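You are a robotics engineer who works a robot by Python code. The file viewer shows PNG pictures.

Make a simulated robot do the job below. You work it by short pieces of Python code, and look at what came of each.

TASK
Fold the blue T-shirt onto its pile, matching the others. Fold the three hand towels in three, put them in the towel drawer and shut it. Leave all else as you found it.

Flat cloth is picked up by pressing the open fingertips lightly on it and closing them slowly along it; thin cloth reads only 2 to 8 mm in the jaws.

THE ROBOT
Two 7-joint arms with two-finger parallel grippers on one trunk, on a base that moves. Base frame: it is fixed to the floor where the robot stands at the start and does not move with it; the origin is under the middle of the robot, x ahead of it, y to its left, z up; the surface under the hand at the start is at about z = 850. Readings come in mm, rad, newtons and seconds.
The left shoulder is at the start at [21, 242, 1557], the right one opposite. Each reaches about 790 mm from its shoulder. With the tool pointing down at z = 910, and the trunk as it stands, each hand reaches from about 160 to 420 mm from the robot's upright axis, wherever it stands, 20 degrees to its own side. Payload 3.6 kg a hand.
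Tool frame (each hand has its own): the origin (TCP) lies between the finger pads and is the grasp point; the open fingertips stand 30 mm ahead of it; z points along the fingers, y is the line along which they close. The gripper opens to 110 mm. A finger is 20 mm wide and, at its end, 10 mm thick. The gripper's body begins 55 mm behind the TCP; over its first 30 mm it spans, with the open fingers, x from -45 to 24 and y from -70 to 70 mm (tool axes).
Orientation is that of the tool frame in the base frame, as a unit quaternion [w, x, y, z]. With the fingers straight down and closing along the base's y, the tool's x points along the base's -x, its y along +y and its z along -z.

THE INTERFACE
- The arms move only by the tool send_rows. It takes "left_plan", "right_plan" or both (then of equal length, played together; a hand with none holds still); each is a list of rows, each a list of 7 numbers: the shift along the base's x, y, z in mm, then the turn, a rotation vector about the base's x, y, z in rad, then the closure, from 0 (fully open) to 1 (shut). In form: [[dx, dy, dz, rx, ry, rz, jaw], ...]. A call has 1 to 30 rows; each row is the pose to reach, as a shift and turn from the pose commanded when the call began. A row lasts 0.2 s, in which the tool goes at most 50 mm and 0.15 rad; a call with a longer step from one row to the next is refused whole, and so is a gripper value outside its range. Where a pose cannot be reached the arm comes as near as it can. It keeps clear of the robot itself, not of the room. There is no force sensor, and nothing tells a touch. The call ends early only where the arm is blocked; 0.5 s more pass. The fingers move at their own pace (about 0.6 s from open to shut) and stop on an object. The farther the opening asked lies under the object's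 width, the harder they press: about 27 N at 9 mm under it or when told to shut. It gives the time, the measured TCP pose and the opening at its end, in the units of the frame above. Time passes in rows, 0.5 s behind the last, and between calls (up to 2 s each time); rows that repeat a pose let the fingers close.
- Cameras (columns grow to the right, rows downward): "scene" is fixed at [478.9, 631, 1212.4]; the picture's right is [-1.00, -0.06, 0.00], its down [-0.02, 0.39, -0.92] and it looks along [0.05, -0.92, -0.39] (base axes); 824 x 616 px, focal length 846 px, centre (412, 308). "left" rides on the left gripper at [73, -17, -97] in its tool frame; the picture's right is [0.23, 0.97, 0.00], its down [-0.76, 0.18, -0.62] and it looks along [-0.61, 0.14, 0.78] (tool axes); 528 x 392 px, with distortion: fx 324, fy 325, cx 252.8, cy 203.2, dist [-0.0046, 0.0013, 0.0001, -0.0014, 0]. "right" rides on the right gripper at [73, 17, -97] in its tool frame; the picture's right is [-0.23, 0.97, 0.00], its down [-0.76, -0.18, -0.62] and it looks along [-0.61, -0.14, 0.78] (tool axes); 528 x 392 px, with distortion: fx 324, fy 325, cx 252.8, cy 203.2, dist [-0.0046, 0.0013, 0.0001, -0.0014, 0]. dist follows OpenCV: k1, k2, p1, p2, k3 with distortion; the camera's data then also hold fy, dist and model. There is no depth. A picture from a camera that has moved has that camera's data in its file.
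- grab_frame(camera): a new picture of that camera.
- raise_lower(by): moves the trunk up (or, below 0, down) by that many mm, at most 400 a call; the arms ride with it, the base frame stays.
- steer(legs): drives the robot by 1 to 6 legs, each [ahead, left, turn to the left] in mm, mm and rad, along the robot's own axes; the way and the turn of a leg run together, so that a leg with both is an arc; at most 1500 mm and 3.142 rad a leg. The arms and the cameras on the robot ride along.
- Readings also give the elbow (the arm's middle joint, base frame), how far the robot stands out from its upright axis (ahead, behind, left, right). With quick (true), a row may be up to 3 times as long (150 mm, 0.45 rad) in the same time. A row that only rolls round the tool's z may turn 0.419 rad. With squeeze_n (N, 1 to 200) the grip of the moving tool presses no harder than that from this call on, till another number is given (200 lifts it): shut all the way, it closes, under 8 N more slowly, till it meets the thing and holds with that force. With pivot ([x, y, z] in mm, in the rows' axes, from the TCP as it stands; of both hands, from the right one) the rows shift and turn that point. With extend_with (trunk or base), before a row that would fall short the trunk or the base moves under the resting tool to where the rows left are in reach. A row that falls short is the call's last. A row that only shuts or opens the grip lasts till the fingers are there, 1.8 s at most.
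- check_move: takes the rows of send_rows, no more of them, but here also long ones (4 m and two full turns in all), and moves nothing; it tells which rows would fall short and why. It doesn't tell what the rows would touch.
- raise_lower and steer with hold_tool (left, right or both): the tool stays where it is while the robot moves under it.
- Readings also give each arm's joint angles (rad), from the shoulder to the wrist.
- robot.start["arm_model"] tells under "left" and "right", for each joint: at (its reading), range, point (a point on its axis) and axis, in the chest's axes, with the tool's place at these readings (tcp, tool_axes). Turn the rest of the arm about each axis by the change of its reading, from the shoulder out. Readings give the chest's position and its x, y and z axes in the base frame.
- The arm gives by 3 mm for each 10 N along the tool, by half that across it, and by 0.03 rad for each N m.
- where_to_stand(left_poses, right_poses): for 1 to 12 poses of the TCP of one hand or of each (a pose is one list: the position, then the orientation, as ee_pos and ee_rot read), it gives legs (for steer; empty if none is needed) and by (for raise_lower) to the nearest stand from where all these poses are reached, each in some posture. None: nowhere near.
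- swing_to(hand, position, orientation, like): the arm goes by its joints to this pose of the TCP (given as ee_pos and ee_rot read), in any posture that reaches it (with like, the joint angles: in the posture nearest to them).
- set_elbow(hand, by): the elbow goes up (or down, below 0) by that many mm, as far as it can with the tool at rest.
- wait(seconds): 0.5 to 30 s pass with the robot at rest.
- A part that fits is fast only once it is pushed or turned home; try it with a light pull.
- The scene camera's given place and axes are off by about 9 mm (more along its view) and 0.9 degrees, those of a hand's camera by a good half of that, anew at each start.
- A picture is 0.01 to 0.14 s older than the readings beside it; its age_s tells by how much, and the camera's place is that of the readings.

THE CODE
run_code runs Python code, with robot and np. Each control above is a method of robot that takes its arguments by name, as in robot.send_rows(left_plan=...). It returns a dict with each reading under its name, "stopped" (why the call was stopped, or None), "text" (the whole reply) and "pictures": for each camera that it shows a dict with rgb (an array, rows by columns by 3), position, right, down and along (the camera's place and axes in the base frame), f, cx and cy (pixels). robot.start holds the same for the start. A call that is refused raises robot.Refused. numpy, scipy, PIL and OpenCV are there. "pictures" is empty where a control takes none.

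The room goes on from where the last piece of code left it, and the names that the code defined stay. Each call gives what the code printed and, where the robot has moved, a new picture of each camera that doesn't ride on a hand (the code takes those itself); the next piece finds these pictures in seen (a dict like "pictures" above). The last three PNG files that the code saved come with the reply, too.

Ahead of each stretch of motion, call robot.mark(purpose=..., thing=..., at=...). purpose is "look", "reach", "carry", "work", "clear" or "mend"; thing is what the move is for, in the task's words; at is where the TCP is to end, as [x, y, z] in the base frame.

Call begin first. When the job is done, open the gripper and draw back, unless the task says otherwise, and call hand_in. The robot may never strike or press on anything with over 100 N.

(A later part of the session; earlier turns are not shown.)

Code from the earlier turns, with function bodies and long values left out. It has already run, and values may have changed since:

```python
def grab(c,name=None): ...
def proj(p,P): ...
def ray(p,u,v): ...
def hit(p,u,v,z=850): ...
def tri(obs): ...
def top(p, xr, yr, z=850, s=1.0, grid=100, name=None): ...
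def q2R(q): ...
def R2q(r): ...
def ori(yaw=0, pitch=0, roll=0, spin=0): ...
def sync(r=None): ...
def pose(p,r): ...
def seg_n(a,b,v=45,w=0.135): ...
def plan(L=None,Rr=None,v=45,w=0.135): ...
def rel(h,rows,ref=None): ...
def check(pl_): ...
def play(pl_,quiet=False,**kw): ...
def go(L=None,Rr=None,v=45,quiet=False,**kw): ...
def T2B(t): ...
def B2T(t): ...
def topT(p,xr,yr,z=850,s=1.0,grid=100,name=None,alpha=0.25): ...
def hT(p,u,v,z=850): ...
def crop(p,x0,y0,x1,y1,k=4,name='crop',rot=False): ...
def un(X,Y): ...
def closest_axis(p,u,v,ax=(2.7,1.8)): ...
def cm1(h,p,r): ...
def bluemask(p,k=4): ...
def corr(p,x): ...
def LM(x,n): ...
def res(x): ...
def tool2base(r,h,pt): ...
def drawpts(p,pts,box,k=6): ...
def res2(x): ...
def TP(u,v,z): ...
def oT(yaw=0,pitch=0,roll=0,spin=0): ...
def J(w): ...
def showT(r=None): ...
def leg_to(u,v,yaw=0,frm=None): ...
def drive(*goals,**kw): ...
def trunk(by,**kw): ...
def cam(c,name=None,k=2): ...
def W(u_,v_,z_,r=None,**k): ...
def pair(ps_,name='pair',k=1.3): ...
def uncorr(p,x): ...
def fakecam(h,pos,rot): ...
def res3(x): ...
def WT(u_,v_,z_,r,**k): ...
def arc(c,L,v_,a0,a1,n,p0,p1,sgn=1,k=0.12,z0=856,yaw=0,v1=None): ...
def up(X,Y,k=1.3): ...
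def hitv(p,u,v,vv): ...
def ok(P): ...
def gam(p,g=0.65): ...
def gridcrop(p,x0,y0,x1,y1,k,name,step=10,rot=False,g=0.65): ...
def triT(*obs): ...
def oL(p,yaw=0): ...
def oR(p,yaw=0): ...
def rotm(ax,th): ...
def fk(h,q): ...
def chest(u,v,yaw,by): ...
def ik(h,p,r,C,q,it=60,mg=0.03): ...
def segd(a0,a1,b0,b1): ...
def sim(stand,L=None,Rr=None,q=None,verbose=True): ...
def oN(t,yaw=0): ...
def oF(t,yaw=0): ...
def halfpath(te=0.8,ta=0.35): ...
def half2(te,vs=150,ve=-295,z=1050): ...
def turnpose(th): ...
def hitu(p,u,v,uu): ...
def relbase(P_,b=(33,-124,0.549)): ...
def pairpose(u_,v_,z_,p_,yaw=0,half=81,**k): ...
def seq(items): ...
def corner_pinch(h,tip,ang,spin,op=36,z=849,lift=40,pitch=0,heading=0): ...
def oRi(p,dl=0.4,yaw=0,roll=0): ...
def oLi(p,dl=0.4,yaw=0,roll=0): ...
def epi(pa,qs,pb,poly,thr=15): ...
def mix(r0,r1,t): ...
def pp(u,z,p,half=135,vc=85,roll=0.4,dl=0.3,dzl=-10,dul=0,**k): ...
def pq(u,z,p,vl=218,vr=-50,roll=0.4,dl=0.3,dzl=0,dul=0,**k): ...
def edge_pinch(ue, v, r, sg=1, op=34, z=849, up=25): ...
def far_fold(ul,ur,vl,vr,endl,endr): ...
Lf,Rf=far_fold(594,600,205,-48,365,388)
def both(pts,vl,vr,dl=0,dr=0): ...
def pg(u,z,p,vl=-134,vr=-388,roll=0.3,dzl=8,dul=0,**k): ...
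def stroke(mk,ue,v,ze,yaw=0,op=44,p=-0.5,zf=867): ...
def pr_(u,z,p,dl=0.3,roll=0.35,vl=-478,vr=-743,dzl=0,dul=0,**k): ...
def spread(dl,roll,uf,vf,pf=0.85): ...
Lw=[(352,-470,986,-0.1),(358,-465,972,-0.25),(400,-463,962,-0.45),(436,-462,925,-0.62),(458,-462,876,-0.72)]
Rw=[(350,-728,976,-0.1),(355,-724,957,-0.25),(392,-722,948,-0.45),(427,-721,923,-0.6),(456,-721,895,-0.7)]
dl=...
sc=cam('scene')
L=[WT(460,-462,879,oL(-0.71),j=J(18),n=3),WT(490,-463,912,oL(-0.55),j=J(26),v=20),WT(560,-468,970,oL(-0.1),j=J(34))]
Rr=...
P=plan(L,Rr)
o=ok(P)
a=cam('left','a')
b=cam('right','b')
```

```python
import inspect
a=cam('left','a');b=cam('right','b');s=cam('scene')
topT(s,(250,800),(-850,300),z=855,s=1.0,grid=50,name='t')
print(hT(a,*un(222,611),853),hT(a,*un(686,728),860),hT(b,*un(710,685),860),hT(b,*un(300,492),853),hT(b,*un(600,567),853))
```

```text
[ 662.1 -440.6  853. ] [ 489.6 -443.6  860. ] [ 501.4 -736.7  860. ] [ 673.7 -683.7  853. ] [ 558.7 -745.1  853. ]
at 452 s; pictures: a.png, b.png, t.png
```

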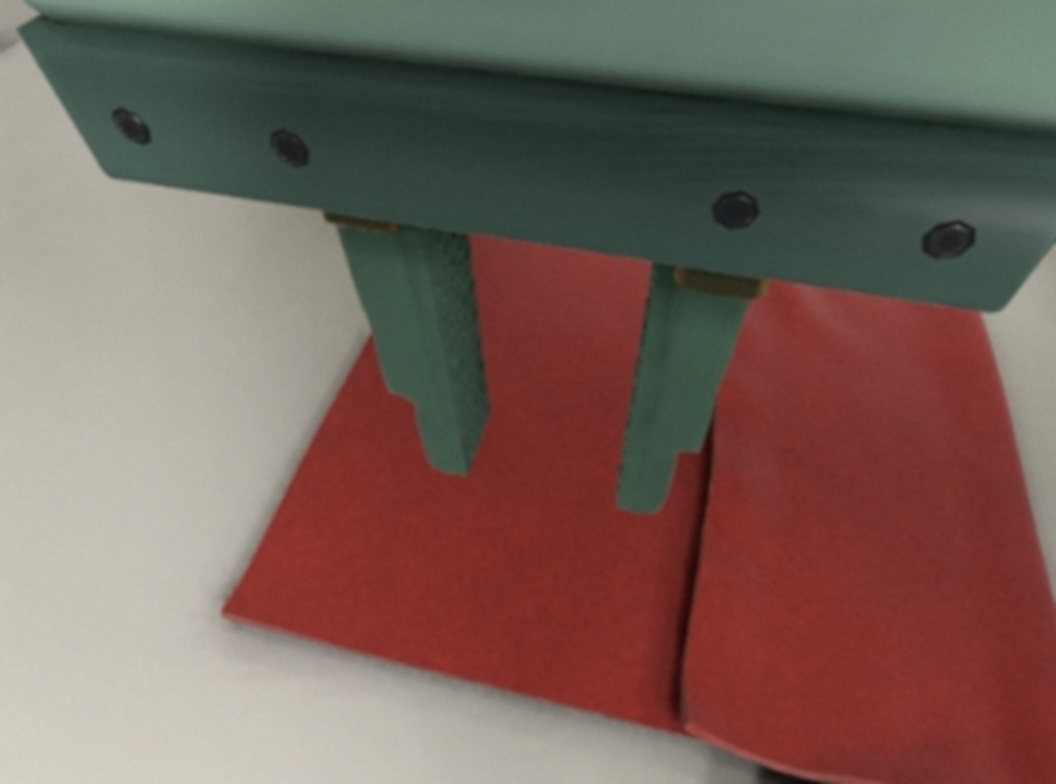

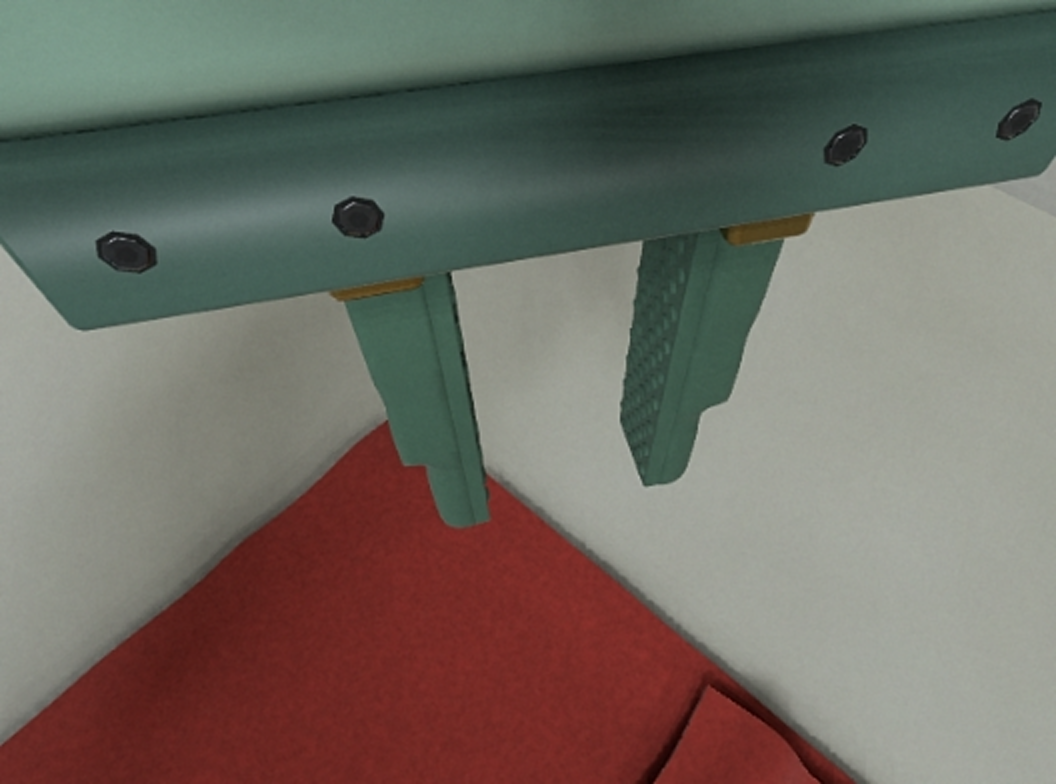

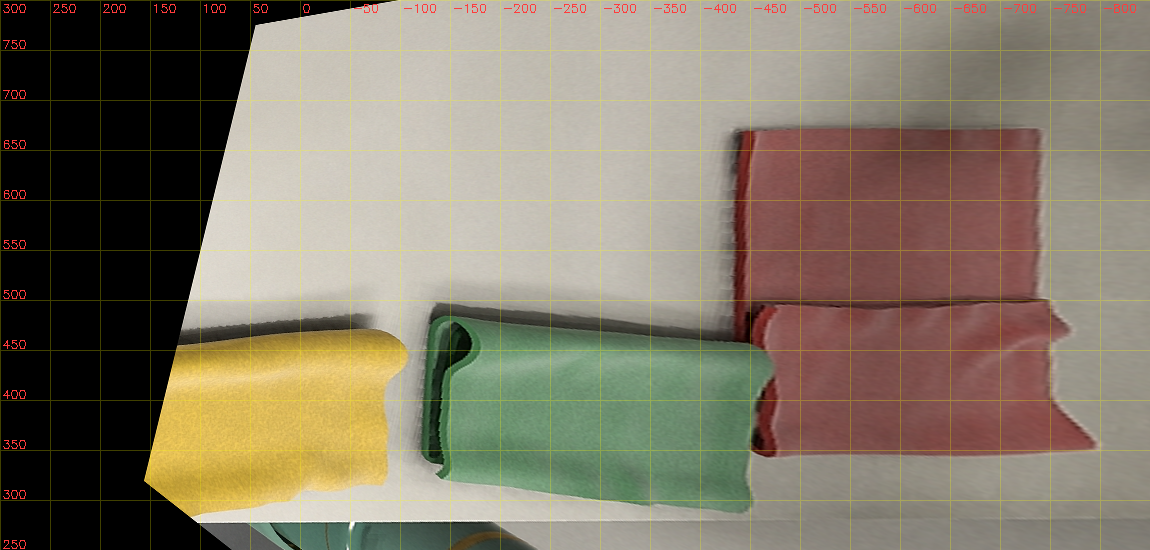

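```python
import linecache
print(edge_pinch.__code__.co_filename, stroke.__code__.co_filename)
for n in ['pts','F','A','L','Rr']:
    if n in globals():
        x=globals()[n]
        try: print(n,[ (B2T(w['p']).round().tolist() if isinstance(w,dict) and 'p' in w else w) for w in x][:14])
        except Exception as e: print(n,type(x))
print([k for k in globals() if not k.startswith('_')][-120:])
```

```text
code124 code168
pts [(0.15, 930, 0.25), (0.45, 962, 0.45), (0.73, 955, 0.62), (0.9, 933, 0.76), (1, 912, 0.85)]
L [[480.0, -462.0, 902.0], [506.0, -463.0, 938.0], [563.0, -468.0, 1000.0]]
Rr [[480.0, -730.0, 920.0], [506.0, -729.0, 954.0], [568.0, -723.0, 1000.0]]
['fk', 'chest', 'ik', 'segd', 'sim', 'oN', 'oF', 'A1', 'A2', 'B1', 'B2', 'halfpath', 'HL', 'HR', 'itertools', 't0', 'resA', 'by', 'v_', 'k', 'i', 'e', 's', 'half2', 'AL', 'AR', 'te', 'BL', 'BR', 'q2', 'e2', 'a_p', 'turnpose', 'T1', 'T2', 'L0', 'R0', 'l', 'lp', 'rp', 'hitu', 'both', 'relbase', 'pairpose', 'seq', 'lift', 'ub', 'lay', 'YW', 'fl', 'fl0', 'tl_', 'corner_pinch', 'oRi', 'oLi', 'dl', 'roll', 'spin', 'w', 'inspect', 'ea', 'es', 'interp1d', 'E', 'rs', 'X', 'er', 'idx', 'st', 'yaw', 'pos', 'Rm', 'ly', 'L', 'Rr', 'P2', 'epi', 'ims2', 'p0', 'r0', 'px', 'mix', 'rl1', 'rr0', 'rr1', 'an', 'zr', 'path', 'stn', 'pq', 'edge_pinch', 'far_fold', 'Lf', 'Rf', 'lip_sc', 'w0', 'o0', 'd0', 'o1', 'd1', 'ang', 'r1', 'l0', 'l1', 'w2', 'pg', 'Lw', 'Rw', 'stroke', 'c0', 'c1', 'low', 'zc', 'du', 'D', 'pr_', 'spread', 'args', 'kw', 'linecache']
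at 452 s; pictures: none, as the robot has not moved
```

```python
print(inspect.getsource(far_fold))
print([B2T(w['p']+w['r'].apply([0,0,30])).round().tolist() for w in Lf if 'p' in w])
print([B2T(w['p']+w['r'].apply([0,0,30])).round().tolist() for w in Rf if 'p' in w])
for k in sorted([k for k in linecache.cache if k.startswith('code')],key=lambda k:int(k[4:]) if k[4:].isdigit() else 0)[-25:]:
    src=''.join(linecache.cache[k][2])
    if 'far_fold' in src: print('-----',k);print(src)
```

```text
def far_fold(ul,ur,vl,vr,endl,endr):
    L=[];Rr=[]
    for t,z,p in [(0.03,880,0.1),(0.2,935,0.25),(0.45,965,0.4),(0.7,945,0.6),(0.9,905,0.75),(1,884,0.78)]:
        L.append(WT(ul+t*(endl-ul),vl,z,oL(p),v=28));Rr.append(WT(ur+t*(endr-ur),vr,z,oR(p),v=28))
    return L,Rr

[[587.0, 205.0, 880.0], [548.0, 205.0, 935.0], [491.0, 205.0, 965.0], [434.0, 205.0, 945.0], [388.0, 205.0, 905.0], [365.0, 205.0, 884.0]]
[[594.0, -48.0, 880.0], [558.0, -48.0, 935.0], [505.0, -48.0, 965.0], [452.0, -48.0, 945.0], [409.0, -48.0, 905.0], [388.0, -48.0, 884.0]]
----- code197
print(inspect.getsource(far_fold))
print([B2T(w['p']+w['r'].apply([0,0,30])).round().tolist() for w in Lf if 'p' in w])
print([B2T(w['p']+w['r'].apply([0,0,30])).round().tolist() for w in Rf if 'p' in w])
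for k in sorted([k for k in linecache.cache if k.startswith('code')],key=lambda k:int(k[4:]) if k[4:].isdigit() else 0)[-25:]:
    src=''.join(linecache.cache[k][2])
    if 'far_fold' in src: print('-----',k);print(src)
at 452 s; pictures: none, as the robot has not moved
```

```python
Lp=edge_pinch(671,-468,oL(0));Rp=edge_pinch(672,-720,oR(0))
pre=[WT(620,-722,935,mix(oRi(-0.1,0.95,0,0.05),oR(0),0.5))]
q1,e=sim((65,-484,0,-350),[Lp[0]]+Lp[:3],pre+Rp[:3])
ptsA=[(630,880,0.1),(597,930,0.25),(535,962,0.45)]
L=[WT(u_,-468,z_,oL(p_)) for u_,z_,p_ in ptsA];Rr=[WT(u_,-720,z_,oR(p_)) for u_,z_,p_ in ptsA]
q2,e=sim((65,-484,0,-350),L,Rr,q=q1)
ptsB=[(470,958,0.55),(435,935,0.74),(413,912,0.85),(398,899,0.85),(385,912,0.7),(395,970,0.35)]
L=[WT(u_,-468,z_,oL(p_)) for u_,z_,p_ in ptsB];Rr=[WT(u_,-720,z_,oR(p_)) for u_,z_,p_ in ptsB]
q3,e=sim((-5,-484,0,-350),L,Rr,q=q2)
```

```text
0  l e  0 q[ 1.4 -0.  -1.5  0.8  1.9 -1.8 -0.2] el[ 436. -272. 1129.] r e  0 q[ 1.4  0.6 -1.2  1.4  2.1 -2.1  1. ] el[ 395. -882. 1134.] gap 254
1  l e  0 q[ 1.4 -0.  -1.5  0.8  1.9 -1.8 -0.2] el[ 436. -272. 1129.] r e  0 q[ 1.2  0.5 -1.   1.2  1.8 -2.  -0.3] el[ 391. -854. 1081.] gap 252
2  l e  0 q[ 1.4 -0.  -1.5  0.8  1.8 -1.7 -0.2] el[ 432. -279. 1117.] r e  0 q[ 1.2  0.5 -1.   1.2  1.7 -2.  -0.4] el[ 388. -849. 1070.] gap 252
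3  l e  0 q[ 1.4  0.  -1.5  0.9  1.8 -1.7 -0.2] el[ 433. -268. 1116.] r e  0 q[ 1.1  0.5 -1.   1.2  1.7 -2.  -0.3] el[ 383. -857. 1067.] gap 252
0  l e  0 q[ 1.5  0.1 -1.5  1.1  1.8 -1.7  0. ] el[ 438. -236. 1130.] r e  0 q[ 1.1  0.6 -1.   1.5  1.7 -2.  -0.2] el[ 370. -883. 1073.] gap 252
1  l e  0 q[ 1.6  0.2 -1.6  1.5  1.7 -1.8  0.3] el[ 440. -198. 1158.] r e  1 q[ 1.1  0.8 -1.   1.8  1.7 -2.  -0. ] el[ 345. -925. 1087.] gap 252
2  l e  0 q[ 1.7  0.3 -1.7  2.   1.6 -1.9  0.7] el[ 440. -180. 1187.] r e  0 q[ 1.1  1.  -1.   2.3  1.6 -2.   0.2] el[ 302. -967. 1098.] gap 252
0  l e  0 q[ 1.6  0.3 -1.7  2.   1.5 -1.9  0.8] el[ 370. -181. 1182.] r e  0 q[ 1.   1.  -1.   2.3  1.4 -1.9  0.2] el[ 221. -970. 1088.] gap 252
1  l e  0 q[ 1.6  0.2 -1.9  2.2  1.3 -2.1  1.1] el[ 372. -200. 1167.] r e 55 q[ 0.8  1.  -1.   2.3  0.9 -1.7  0.1] el[ 197. -972. 1065.] gap 252
2  l e  0 q[ 1.5  0.2 -2.   2.2  1.3 -2.2  1.4] el[ 370. -221. 1146.] r e 63 q[ 0.8  1.  -1.3  2.3  0.5 -1.5  0.3] el[ 185. -980. 1069.] gap 250
3  l e  0 q[ 1.5  0.1 -2.   2.2  1.3 -2.3  1.4] el[ 368. -229. 1134.] r e 66 q[ 1.1  1.  -1.7  2.3  0.4 -1.5  0.5] el[ 206. -981. 1094.] gap 250
4  l e  0 q[ 1.6  0.2 -1.9  2.2  1.4 -2.2  1.3] el[ 371. -218. 1151.] r e 87 q[ 1.5  1.  -1.9  2.3  0.8 -1.4  0.5] el[ 243. -977. 1151.] gap 251
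5  l e  0 q[ 1.7  0.3 -1.7  2.1  1.8 -1.9  0.9] el[ 371. -184. 1200.] r e  0 q[ 1.9  1.1 -1.9  2.5  1.6 -1.6  0.3] el[ 229. -991. 1223.] gap 252
at 452 s; pictures: none, as the robot has not moved
```

```python
ptsA=[(630,880,0.1),(603,925,0.25),(572,953,0.45)]
L=[WT(u_,-468,z_,oL(p_)) for u_,z_,p_ in ptsA];Rr=[WT(u_,-720,z_,oR(p_)) for u_,z_,p_ in ptsA]
q2,e=sim((62,-484,0,-350),L,Rr,q=q1)
ptsB=[(447,953,0.45),(428,933,0.68),(411,912,0.8),(397,899,0.8),(385,912,0.65),(395,970,0.35)]
L=[WT(u_,-468,z_,oL(p_)) for u_,z_,p_ in ptsB];Rr=[WT(u_,-720,z_,oR(p_)) for u_,z_,p_ in ptsB]
for st_ in [(-63,-484,0,-350),(-63,-484,0,-310),(-100,-484,0,-350)]:
    print(st_);q3,e=sim(st_,L,Rr,q=q2)
print(robot.start['arm_model']['right'])
```

```text
0  l e  0 q[ 1.5  0.1 -1.5  1.1  1.8 -1.7 -0. ] el[ 435. -238. 1130.] r e  0 q[ 1.1  0.6 -1.   1.4  1.7 -2.  -0.2] el[ 369. -881. 1074.] gap 252
1  l e  0 q[ 1.5  0.2 -1.6  1.5  1.7 -1.8  0.3] el[ 437. -201. 1155.] r e  0 q[ 1.1  0.7 -1.   1.8  1.7 -2.  -0.1] el[ 345. -919. 1085.] gap 252
2  l e  1 q[ 1.6  0.3 -1.6  1.8  1.6 -1.8  0.6] el[ 436. -182. 1174.] r e  0 q[ 1.1  0.9 -1.   2.1  1.5 -1.9  0.1] el[ 314. -951. 1088.] gap 252
(-63, -484, 0, -350)
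0  l e  1 q[ 1.6  0.3 -1.6  1.8  1.6 -1.8  0.6] el[ 311. -182. 1174.] r e  0 q[ 1.1  0.9 -1.   2.1  1.5 -1.9  0.1] el[ 189. -951. 1088.] gap 252
1  l e  0 q[ 1.6  0.3 -1.8  2.   1.3 -1.9  0.8] el[ 310. -184. 1157.] r e  0 q[ 0.8  1.  -1.   2.3  1.1 -1.7  0.1] el[ 146. -969. 1066.] gap 252
2  l e  0 q[ 1.5  0.2 -1.9  2.   1.1 -2.   1. ] el[ 307. -193. 1137.] r e  0 q[ 0.7  1.  -1.   2.4  0.7 -1.6  0.1] el[ 118. -976. 1054.] gap 252
3  l e  0 q[ 1.5  0.2 -1.9  2.1  1.1 -2.   1.1] el[ 305. -196. 1127.] r e  0 q[ 0.6  1.  -1.   2.4  0.7 -1.6  0.2] el[ 109. -979. 1052.] gap 252
4  l e  0 q[ 1.5  0.3 -1.8  2.1  1.3 -2.   1. ] el[ 308. -190. 1144.] r e  0 q[ 0.7  1.  -1.   2.4  1.  -1.8  0.2] el[ 123. -978. 1062.] gap 252
5  l e  0 q[ 1.7  0.3 -1.6  1.9  1.8 -1.9  0.7] el[ 312. -179. 1195.] r e  0 q[ 1.1  0.9 -0.9  2.2  1.8 -2.1  0.2] el[ 181. -963. 1100.] gap 252
(-63, -484, 0, -310)
0  l e  0 q[ 1.5  0.3 -1.7  1.7  1.5 -1.7  0.5] el[ 298. -186. 1189.] r e  0 q[ 0.9  0.9 -1.   2.   1.4 -1.8 -0. ] el[ 173. -944. 1109.] gap 252
1  l e  0 q[ 1.4  0.3 -1.8  1.9  1.1 -1.8  0.8] el[ 293. -186. 1168.] r e  0 q[ 0.7  0.9 -1.   2.2  0.9 -1.6  0. ] el[ 131. -961. 1090.] gap 252
2  l e  0 q[ 1.4  0.3 -1.9  1.9  1.  -1.9  0.9] el[ 288. -192. 1145.] r e  0 q[ 0.6  1.  -1.   2.2  0.6 -1.5  0.1] el[ 103. -968. 1078.] gap 252
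3  l e  0 q[ 1.3  0.2 -1.9  2.   1.  -1.9  1. ] el[ 284. -194. 1134.] r e  0 q[ 0.6  1.  -1.1  2.3  0.5 -1.5  0.1] el[  94. -969. 1075.] gap 252
4  l e  0 q[ 1.4  0.3 -1.8  2.   1.2 -1.9  0.9] el[ 289. -188. 1150.] r e  0 q[ 0.6  1.  -1.   2.3  0.8 -1.6  0.1] el[ 107. -971. 1086.] gap 252
5  l e  0 q[ 1.5  0.3 -1.7  1.9  1.6 -1.8  0.6] el[ 300. -180. 1203.] r e  0 q[ 1.   0.9 -1.   2.2  1.6 -2.   0.1] el[ 164. -957. 1119.] gap 252
(-100, -484, 0, -350)
0  l e  0 q[ 1.6  0.3 -1.6  1.7  1.5 -1.8  0.4] el[ 275. -189. 1169.] r e  0 q[ 1.1  0.8 -1.   1.9  1.5 -1.9 -0. ] el[ 169. -934. 1085.] gap 252
1  l e  0 q[ 1.5  0.3 -1.7  1.9  1.2 -1.8  0.7] el[ 271. -183. 1151.] r e  0 q[ 0.9  0.9 -1.   2.2  1.1 -1.7 -0. ] el[ 126. -955. 1061.] gap 252
2  l e  0 q[ 1.5  0.3 -1.8  1.9  1.1 -1.9  0.8] el[ 268. -186. 1130.] r e  0 q[ 0.7  0.9 -1.   2.2  0.8 -1.6  0. ] el[  98. -964. 1048.] gap 252
3  l e  0 q[ 1.5  0.3 -1.8  2.   1.  -1.9  0.9] el[ 265. -188. 1121.] r e  0 q[ 0.7  1.  -1.   2.3  0.7 -1.6  0.1] el[  88. -967. 1045.] gap 252
4  l e  0 q[ 1.5  0.3 -1.8  2.   1.3 -1.9  0.8] el[ 269. -183. 1138.] r e  0 q[ 0.8  1.  -1.   2.3  1.  -1.7  0.1] el[ 103. -966. 1056.] gap 252
5  l e  0 q[ 1.7  0.3 -1.6  1.8  1.7 -1.8  0.5] el[ 275. -182. 1188.] r e  0 q[ 1.1  0.9 -0.9  2.1  1.7 -2.1  0.1] el[ 160. -948. 1097.] gap 252
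{'at': [0.69604, 0.74665, -1.38387, 1.40045, 1.32662, -1.26379, 1.09676], 'range': [[-1.15192, 2.96706], [-0.40143, 2.56563], [-2.56563, 2.56563], [0.03491, 2.51327], [-2.86234, 2.86234], [-2.86234, 2.86234], [-3.00197, 3.00197]], 'point': [[19.5, -173.5, 0.3], [19.5, -241.5, 0.3], [63.6, -305.1, -52.4], [183.0, -432.4, -186.8], [252.9, -400.6, -245.5], [378.7, -284.0, -340.1], [378.5, -284.4, -395.1]], 'axis': [[0.0, -1.0, 0.0001], [-0.7672, -0.0001, -0.6414], [0.4708, -0.6793, -0.563], [0.6729, -0.1363, 0.7271], [0.6422, 0.5956, -0.4826], [0.7706, -0.3958, -0.4995], [-0.0026, -0.0069, -1.0]], 'slides': [False, False, False, False, False, False, False], 'tcp': [378.2, -285.3, -530.1], 'tool_axes': [[-1.0, -0.0037, 0.0027], [-0.0037, 1.0, -0.0069], [-0.0026, -0.0069, -1.0]]}
at 452 s; pictures: none, as the robot has not moved
```

```python
robot.mark(purpose='reach',thing='red hand towel',at=[float(x) for x in TP(637,-720,879)])
drive((62,-484,0))
Lp=edge_pinch(671,-468,oL(0));Rp=edge_pinch(672,-720,oR(0))
P=plan([Lp[0]],[Rp[0]],w=0.3);print(len(P['left']))
play(P,quick=True)
a=cam('left','a'); b=cam('right','b')
```

```text
t 454.2 stopped None | baseT [  64. -488.] 0.003 chestT [ 112. -489. 1208.] bow 0.129
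   left [ 618.4 -464.6 1000.6] w 34.4 elbow [ 443. -249. 1186.] [ 1.63  0.09 -1.49  1.03  2.23 -2.03  0.06]
   right [ 625.2 -719.4 1000.2] w 34.4 elbow [ 402. -886. 1180.] [ 1.59  0.62 -1.43  1.3   2.25 -2.05  1.99]
8
t 456.3 stopped None | baseT [  64. -488.] 0.003 chestT [ 112. -489. 1208.] bow 0.13
   left [ 646.1 -468.1  903.9] w 34.4 elbow [ 433. -274. 1132.] [ 1.45  0.   -1.49  0.84  1.88 -1.76 -0.19]
   right [ 647.5 -719.5  903.7] w 34.4 elbow [ 393. -858. 1090.] [ 1.23  0.5  -1.09  1.2   1.77 -2.   -0.32]
at 456 s; pictures: scene, a.png, b.png
```

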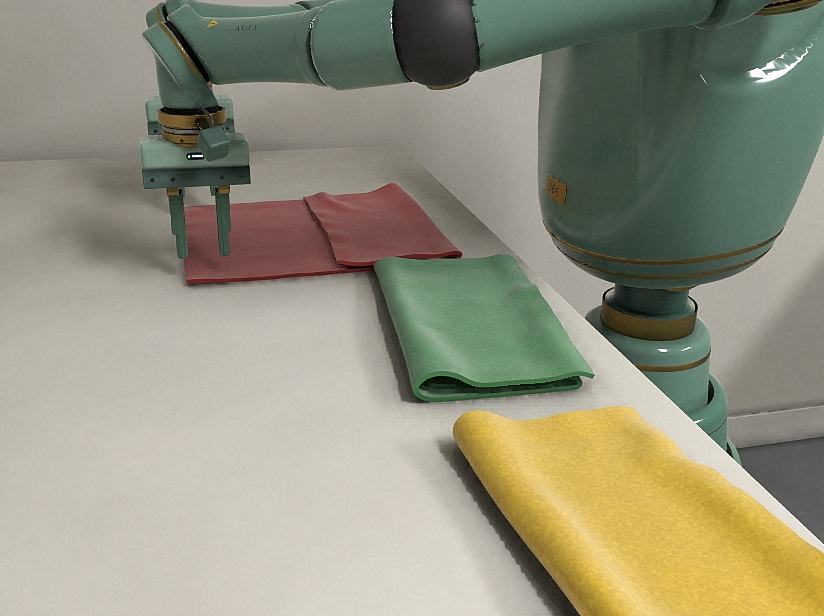

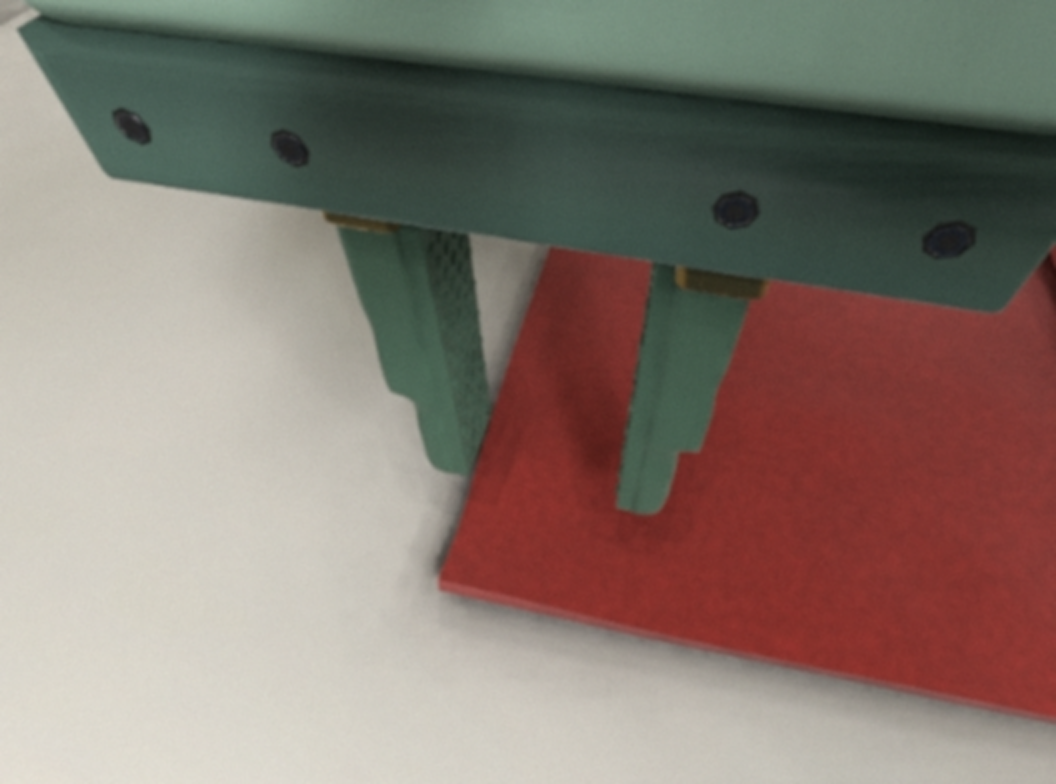

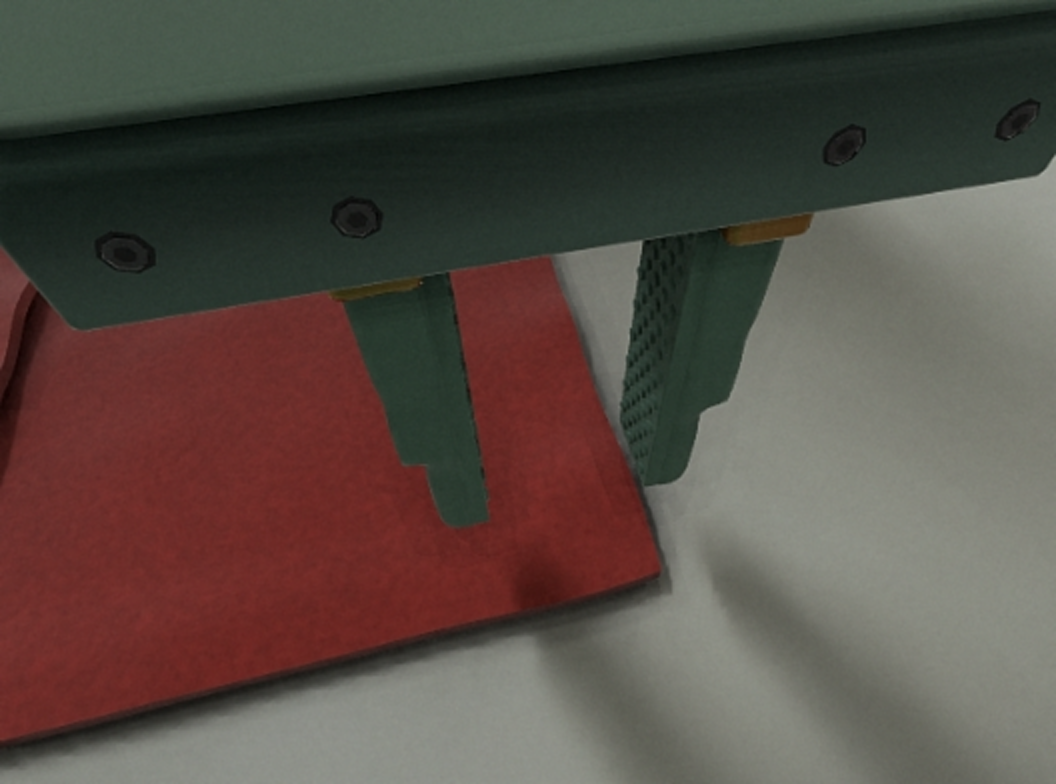

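```python
print('L corner',hT(a,*un(441,580),855),hT(a,*un(550,250),855))
print('R corner',hT(b,*un(661,572),855),hT(b,*un(553,260),855))
```

```text
L corner [ 663.2 -441.2  855. ] [ 664.6 -564.1  855. ]
R corner [ 667.8 -739.1  855. ] [ 668.3 -620.8  855. ]
at 456 s; pictures: none, as the robot has not moved
```

```python
Lp=edge_pinch(667,-467,oL(0));Rp=edge_pinch(668,-715,oR(0))
Lq=[WT(626,-467,880,oL(0.1),v=20)];Rq=[WT(627,-715,880,oR(0.1),v=20)]
P=plan(Lp[1:]+Lq,Rp[1:]+Rq);o=ok(P);print(o,len(P['left']))
if o[0]: play(P)
a=cam('left','a'); b=cam('right','b')
```

```text
(True, 'every row is in reach') 13
t 459.4 stopped None | baseT [  64. -488.] 0.003 chestT [ 112. -489. 1208.] bow 0.13
   left [ 622.7 -467.4  909.8] w 3.2 elbow [ 434. -235. 1131.] [ 1.45  0.13 -1.53  1.17  1.78 -1.73  0.01]
   right [ 624.4 -714.9  910.1] w 4.5 elbow [ 374. -887. 1083.] [ 1.18  0.61 -1.09  1.46  1.71 -1.96 -0.21]
at 459 s; pictures: scene, a.png, b.png
```

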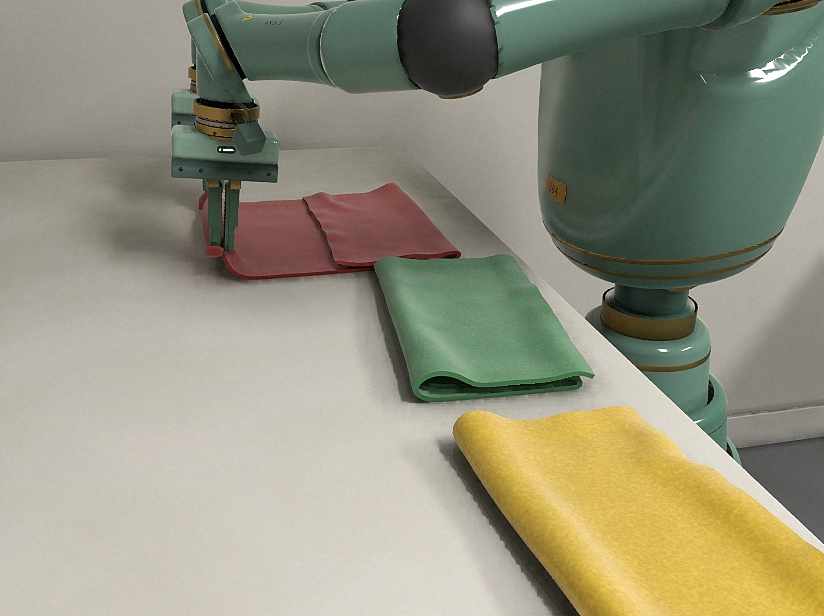

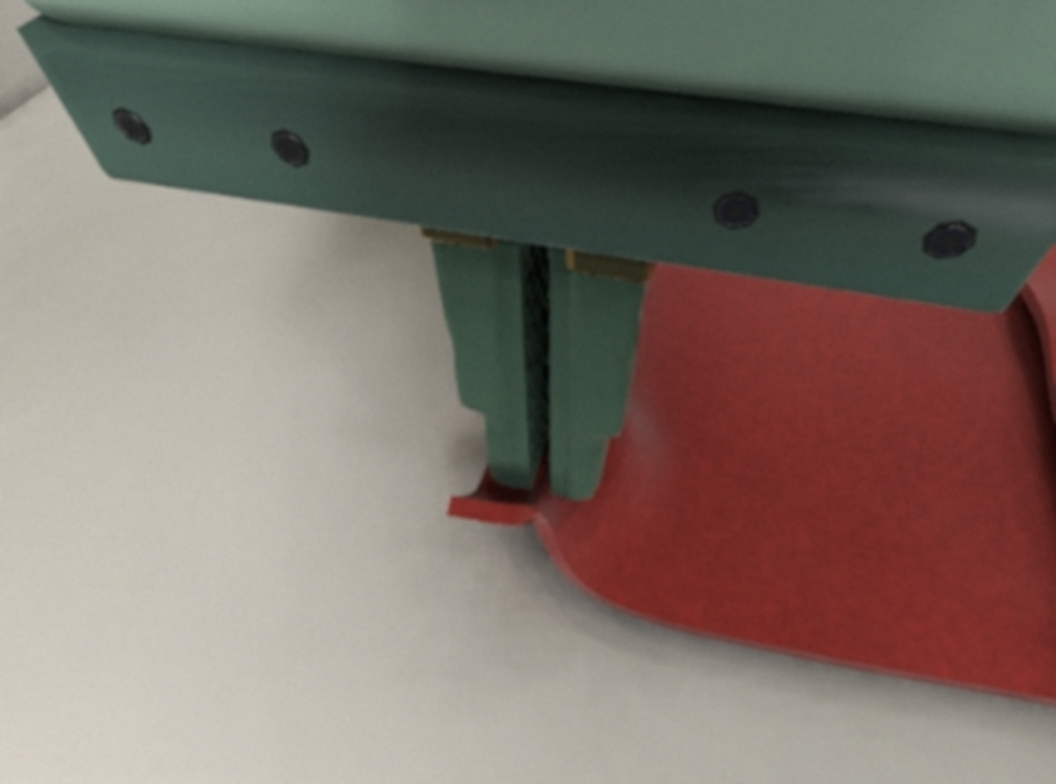

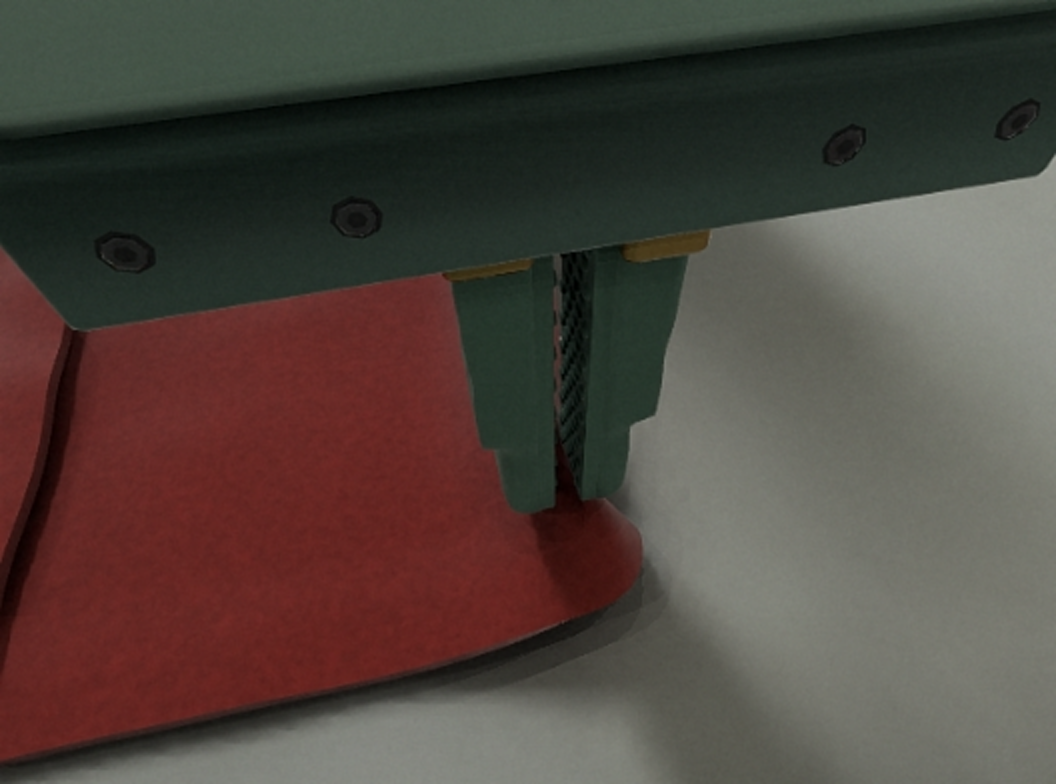

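```python
robot.mark(purpose='work',thing='red hand towel',at=[float(x) for x in TP(376,-715,920)])
ptsA=[(603,925,0.25),(578,951,0.45)]
L=[WT(u_,-467,z_,oL(p_),v=28) for u_,z_,p_ in ptsA];Rr=[WT(u_,-715,z_,oR(p_),v=28) for u_,z_,p_ in ptsA]
P=plan(L,Rr);o=ok(P);print(o)
play(P)
a=cam('left','a'); b=cam('right','b')
```

```text
(True, 'every row is in reach')
t 460.7 stopped None | baseT [  64. -488.] 0.003 chestT [ 111. -489. 1209.] bow 0.129
   left [ 564.7 -466.9  978.5] w 3.1 elbow [ 435. -182. 1175.] [ 1.6   0.3  -1.64  1.8   1.56 -1.77  0.52]
   right [ 564.6 -714.6  978. ] w 4.3 elbow [ 323. -952. 1098.] [ 1.12  0.87 -1.06  2.08  1.49 -1.88  0.07]
at 461 s; pictures: scene, a.png, b.png
```

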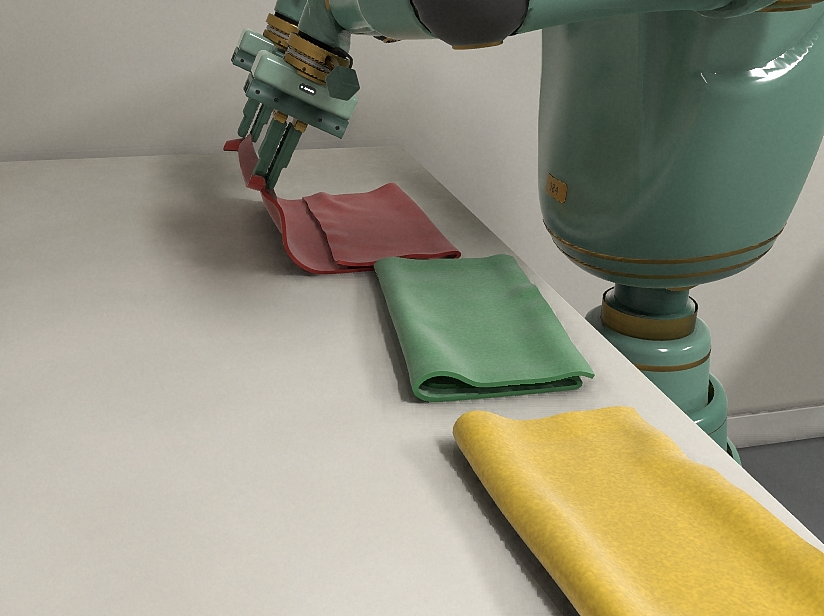

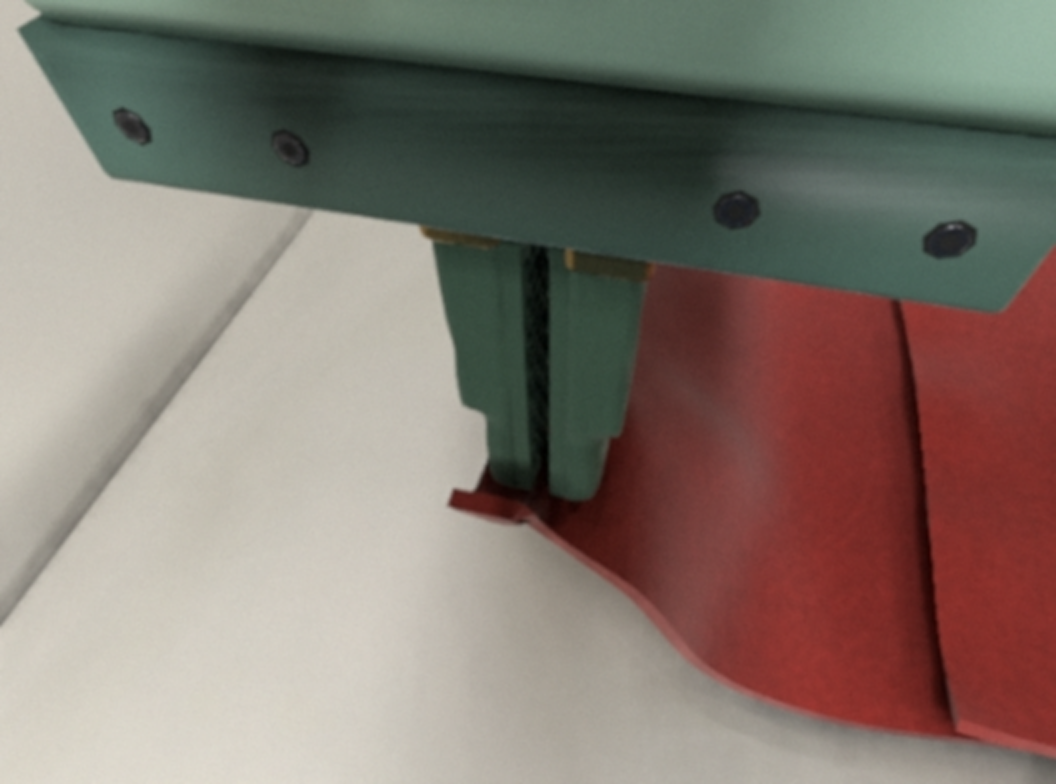

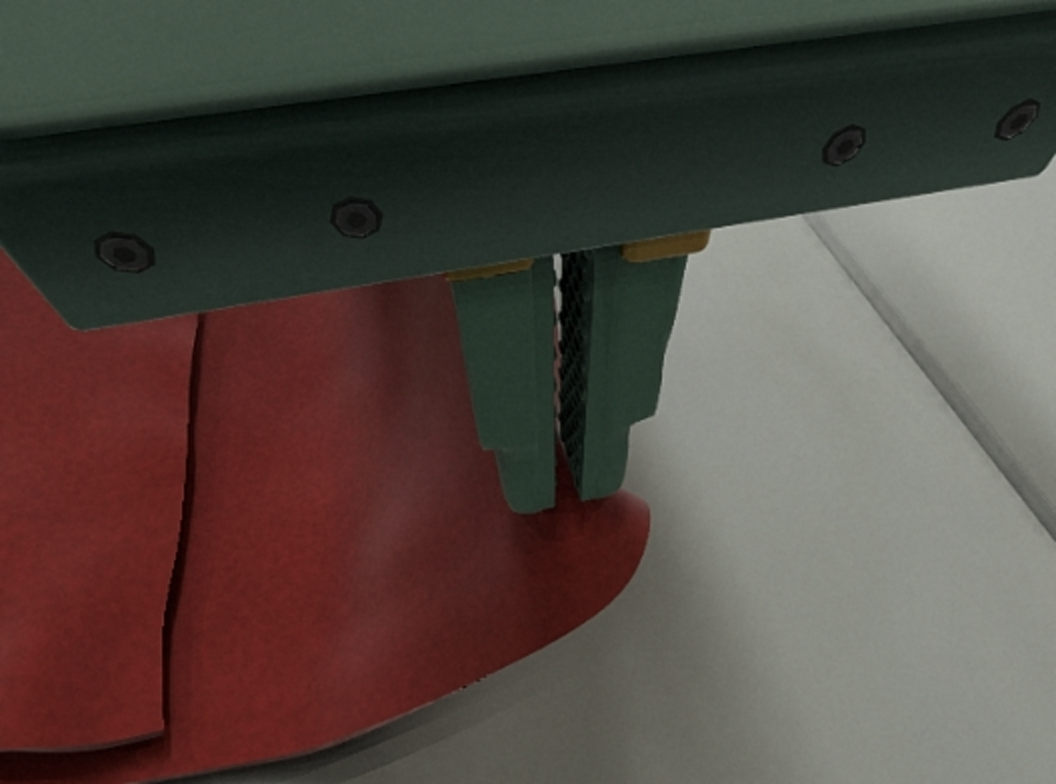

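```python
drive((-82,-488,0))
ptsB=[(420,932,0.66),(409,912,0.8)]
L=[WT(u_,-467,z_,oL(p_),v=22) for u_,z_,p_ in ptsB];Rr=[WT(u_,-715,z_,oR(p_),v=22) for u_,z_,p_ in ptsB]
P=plan(L,Rr);o=ok(P);print(o)
if o[0]: play(P)
a=cam('left','a'); b=cam('right','b')
```

```text
t 462.8 stopped None | baseT [ -84. -486.] 0.0 chestT [ -34. -489. 1209.] bow 0.13
   left [ 419.3 -468.8  978.1] w 3.1 elbow [ 290. -183. 1175.] [ 1.6   0.3  -1.64  1.8   1.56 -1.78  0.52]
   right [ 418.8 -716.1  977.7] w 4.3 elbow [ 176. -953. 1098.] [ 1.12  0.87 -1.06  2.07  1.49 -1.89  0.07]
(True, 'every row is in reach')
t 464.2 stopped None | baseT [ -84. -486.] 0.0 chestT [ -34. -489. 1209.] bow 0.129
   left [ 387.  -467.   933.7] w 2.9 elbow [ 284. -187. 1134.] [ 1.48  0.28 -1.84  2.01  1.08 -1.93  0.92]
   right [ 387.  -714.4  933.2] w 4.3 elbow [ 118. -974. 1062.] [ 0.81  0.97 -1.11  2.3   0.74 -1.61  0.16]
at 464 s; pictures: scene, a.png, b.png
```

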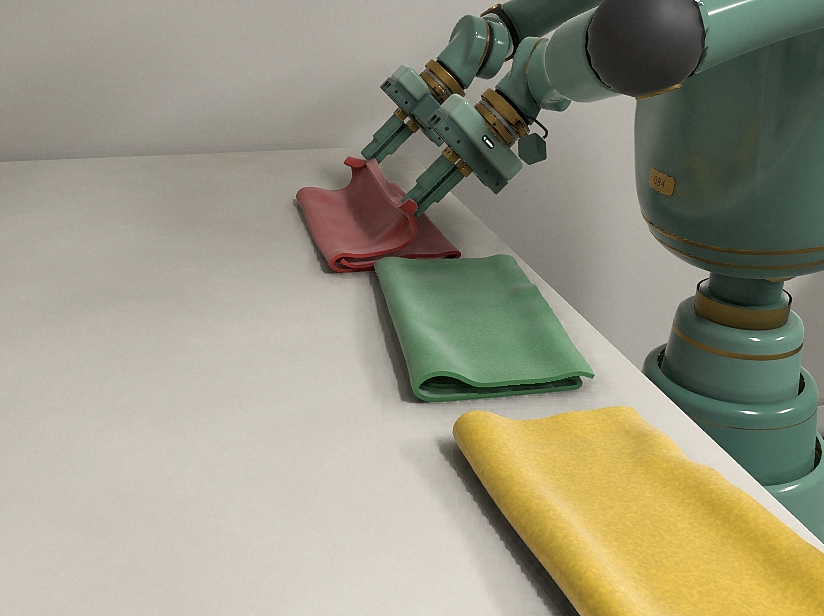

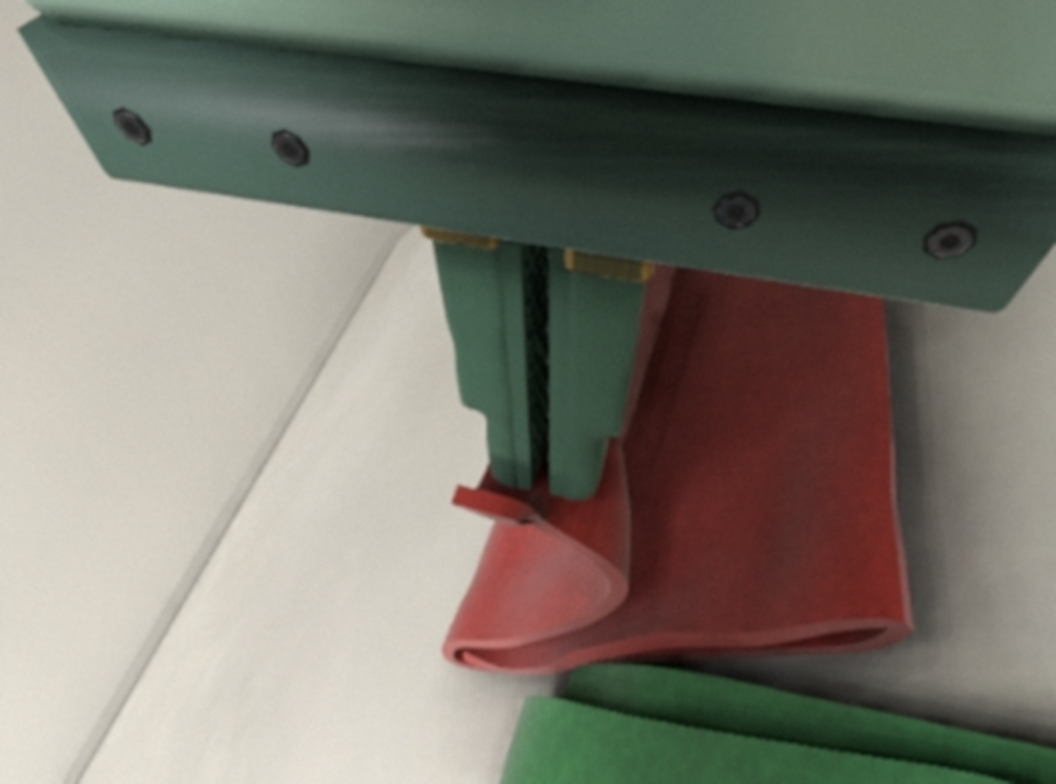

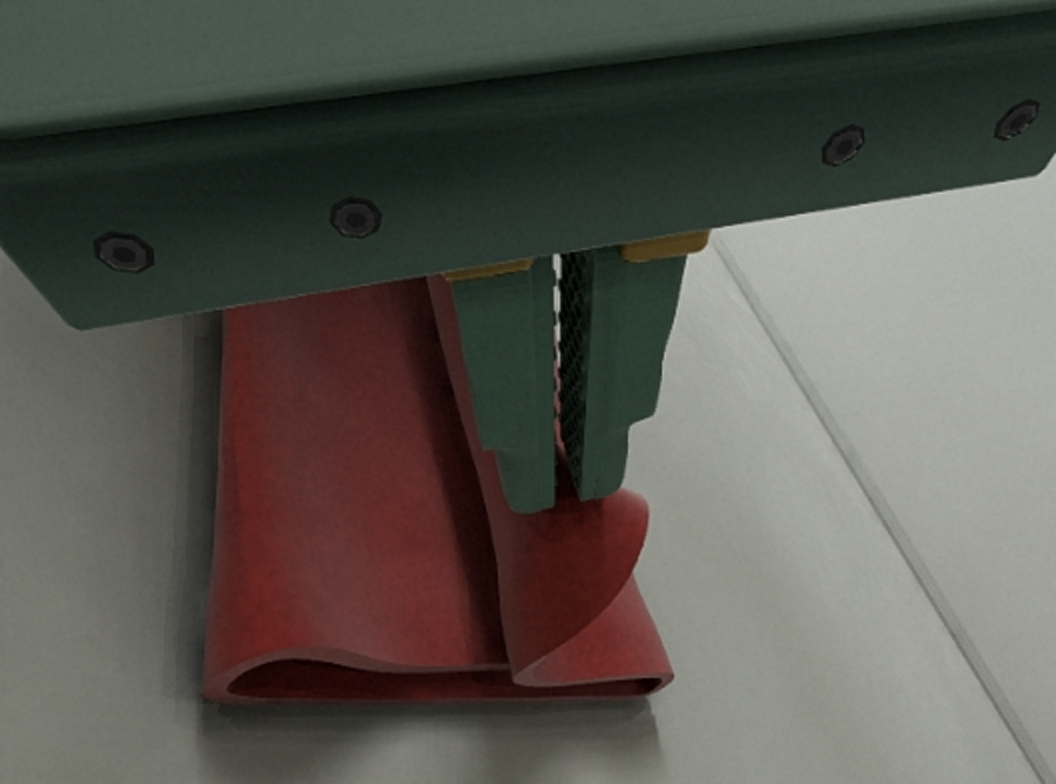

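```python
prof=[(445,655),(470,645),(520,640),(580,620),(620,590),(600,560),(530,517),(455,497)]
Q=np.array([hitv(a,*un(*x),-443) for x in prof]);print(Q.round());print(np.linalg.norm(np.diff(Q,axis=0),axis=1).cumsum().round())
print('near fold L',hitv(a,*un(910,628),-445))
prof=[(673,680),(640,676),(570,680),(515,680),(560,645),(620,590),(645,545),(648,510)]
Q=np.array([hitv(b,*un(*x),-741) for x in prof]);print(Q.round());print(np.linalg.norm(np.diff(Q,axis=0),axis=1).cumsum().round())
print('near fold R',hitv(b,*un(205,690),-743))
```

```text
[[ 502. -443.  861.]
 [ 479. -443.  867.]
 [ 454. -443.  868.]
 [ 421. -443.  877.]
 [ 397. -443.  889.]
 [ 391. -443.  902.]
 [ 392. -443.  922.]
 [ 401. -443.  934.]]
[ 24.  49.  83. 110. 124. 144. 159.]
near fold L [ 350. -445.  855.]
[[ 509. -741.  863.]
 [ 486. -741.  865.]
 [ 457. -741.  860.]
 [ 435. -741.  859.]
 [ 428. -741.  884.]
 [ 416. -741.  914.]
 [ 402. -741.  932.]
 [ 391. -741.  942.]]
[ 23.  53.  75. 100. 133. 156. 170.]
near fold R [ 353. -743.  856.]
at 464 s; pictures: none, as the robot has not moved
```

```python
ptsB=[(395,903,0.9),(380,896,1.05),(368,896,1.05),(355,915,0.8),(375,965,0.3)]
L=[WT(u_,-467,z_,oL(p_),v=22) for u_,z_,p_ in ptsB];Rr=[WT(u_,-715,z_,oR(p_),v=22) for u_,z_,p_ in ptsB]
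for st_ in [(-84,-486,0,-350),(-114,-486,0,-350),(-114,-486,0,-320)]:
    print(st_);q3,e=sim(st_,L,Rr)
print(ok(plan(L,Rr)))
```

```text
(-84, -486, 0, -350)
0  l e  0 q[ 1.4  0.2 -1.9  2.   1.  -2.   1.1] el[ 281. -194. 1116.] r e  0 q[ 0.7  1.  -1.1  2.3  0.5 -1.5  0.2] el[ 100. -977. 1054.] gap 248
1  l e  0 q[ 1.4  0.2 -2.   2.   0.9 -2.2  1.2] el[ 273. -203. 1090.] r e  0 q[ 0.6  1.  -1.2  2.4  0.2 -1.5  0.3] el[  78. -979. 1044.] gap 248
2  l e  1 q[ 1.3  0.2 -2.   2.1  0.9 -2.3  1.2] el[ 270. -203. 1082.] r e  0 q[ 0.6  1.  -1.2  2.4  0.1 -1.5  0.3] el[  72. -982. 1044.] gap 248
3  l e  0 q[ 1.4  0.3 -1.8  2.2  1.2 -2.2  1.1] el[ 278. -191. 1107.] r e  0 q[ 0.7  1.  -1.1  2.5  0.7 -1.7  0.3] el[  92. -985. 1062.] gap 248
4  l e  1 q[ 1.6  0.3 -1.5  1.9  1.8 -2.   0.7] el[ 289. -178. 1171.] r e  0 q[ 1.1  0.9 -1.   2.2  1.8 -2.1  0.2] el[ 171. -959. 1107.] gap 248
(-114, -486, 0, -350)
0  l e  0 q[ 1.5  0.3 -1.9  1.9  0.9 -1.9  0.9] el[ 252. -191. 1121.] r e  0 q[ 0.8  1.  -1.1  2.2  0.5 -1.5  0.2] el[  84. -969. 1052.] gap 248
1  l e  0 q[ 1.4  0.2 -2.   2.   0.8 -2.1  1.1] el[ 245. -198. 1098.] r e  0 q[ 0.6  1.  -1.2  2.3  0.2 -1.4  0.3] el[  61. -972. 1041.] gap 248
2  l e  1 q[ 1.4  0.2 -2.   2.   0.8 -2.1  1.1] el[ 243. -198. 1091.] r e  0 q[ 0.6  1.  -1.2  2.3  0.2 -1.5  0.3] el[  55. -975. 1041.] gap 248
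3  l e  0 q[ 1.4  0.3 -1.8  2.1  1.1 -2.1  1. ] el[ 250. -187. 1118.] r e  0 q[ 0.8  1.  -1.1  2.4  0.7 -1.7  0.2] el[  75. -978. 1060.] gap 248
4  l e  0 q[ 1.6  0.3 -1.6  1.8  1.8 -1.9  0.5] el[ 260. -182. 1180.] r e  0 q[ 1.2  0.9 -1.   2.1  1.8 -2.1  0.2] el[ 154. -949. 1107.] gap 248
(-114, -486, 0, -320)
0  l e  0 q[ 1.4  0.2 -1.9  1.9  0.8 -1.8  0.9] el[ 240. -195. 1138.] r e  0 q[ 0.7  0.9 -1.2  2.1  0.4 -1.4  0.1] el[  75. -962. 1072.] gap 248
1  l e  0 q[ 1.3  0.2 -2.   1.9  0.7 -2.   1.1] el[ 232. -202. 1113.] r e  0 q[ 0.6  0.9 -1.2  2.2  0.1 -1.3  0.3] el[  53. -965. 1060.] gap 248
2  l e  0 q[ 1.3  0.2 -2.   1.9  0.7 -2.   1.1] el[ 229. -201. 1107.] r e  0 q[ 0.6  1.  -1.2  2.2  0.1 -1.4  0.3] el[  47. -968. 1060.] gap 248
3  l e  0 q[ 1.4  0.3 -1.9  2.   1.  -2.   0.9] el[ 238. -188. 1135.] r e  0 q[ 0.7  1.  -1.1  2.3  0.6 -1.6  0.2] el[  66. -973. 1080.] gap 248
4  l e  0 q[ 1.6  0.3 -1.6  1.7  1.7 -1.8  0.5] el[ 252. -184. 1199.] r e  0 q[ 1.1  0.9 -1.1  2.   1.7 -2.   0.1] el[ 143. -946. 1125.] gap 248
(True, 'every row is in reach')
at 464 s; pictures: scene
```

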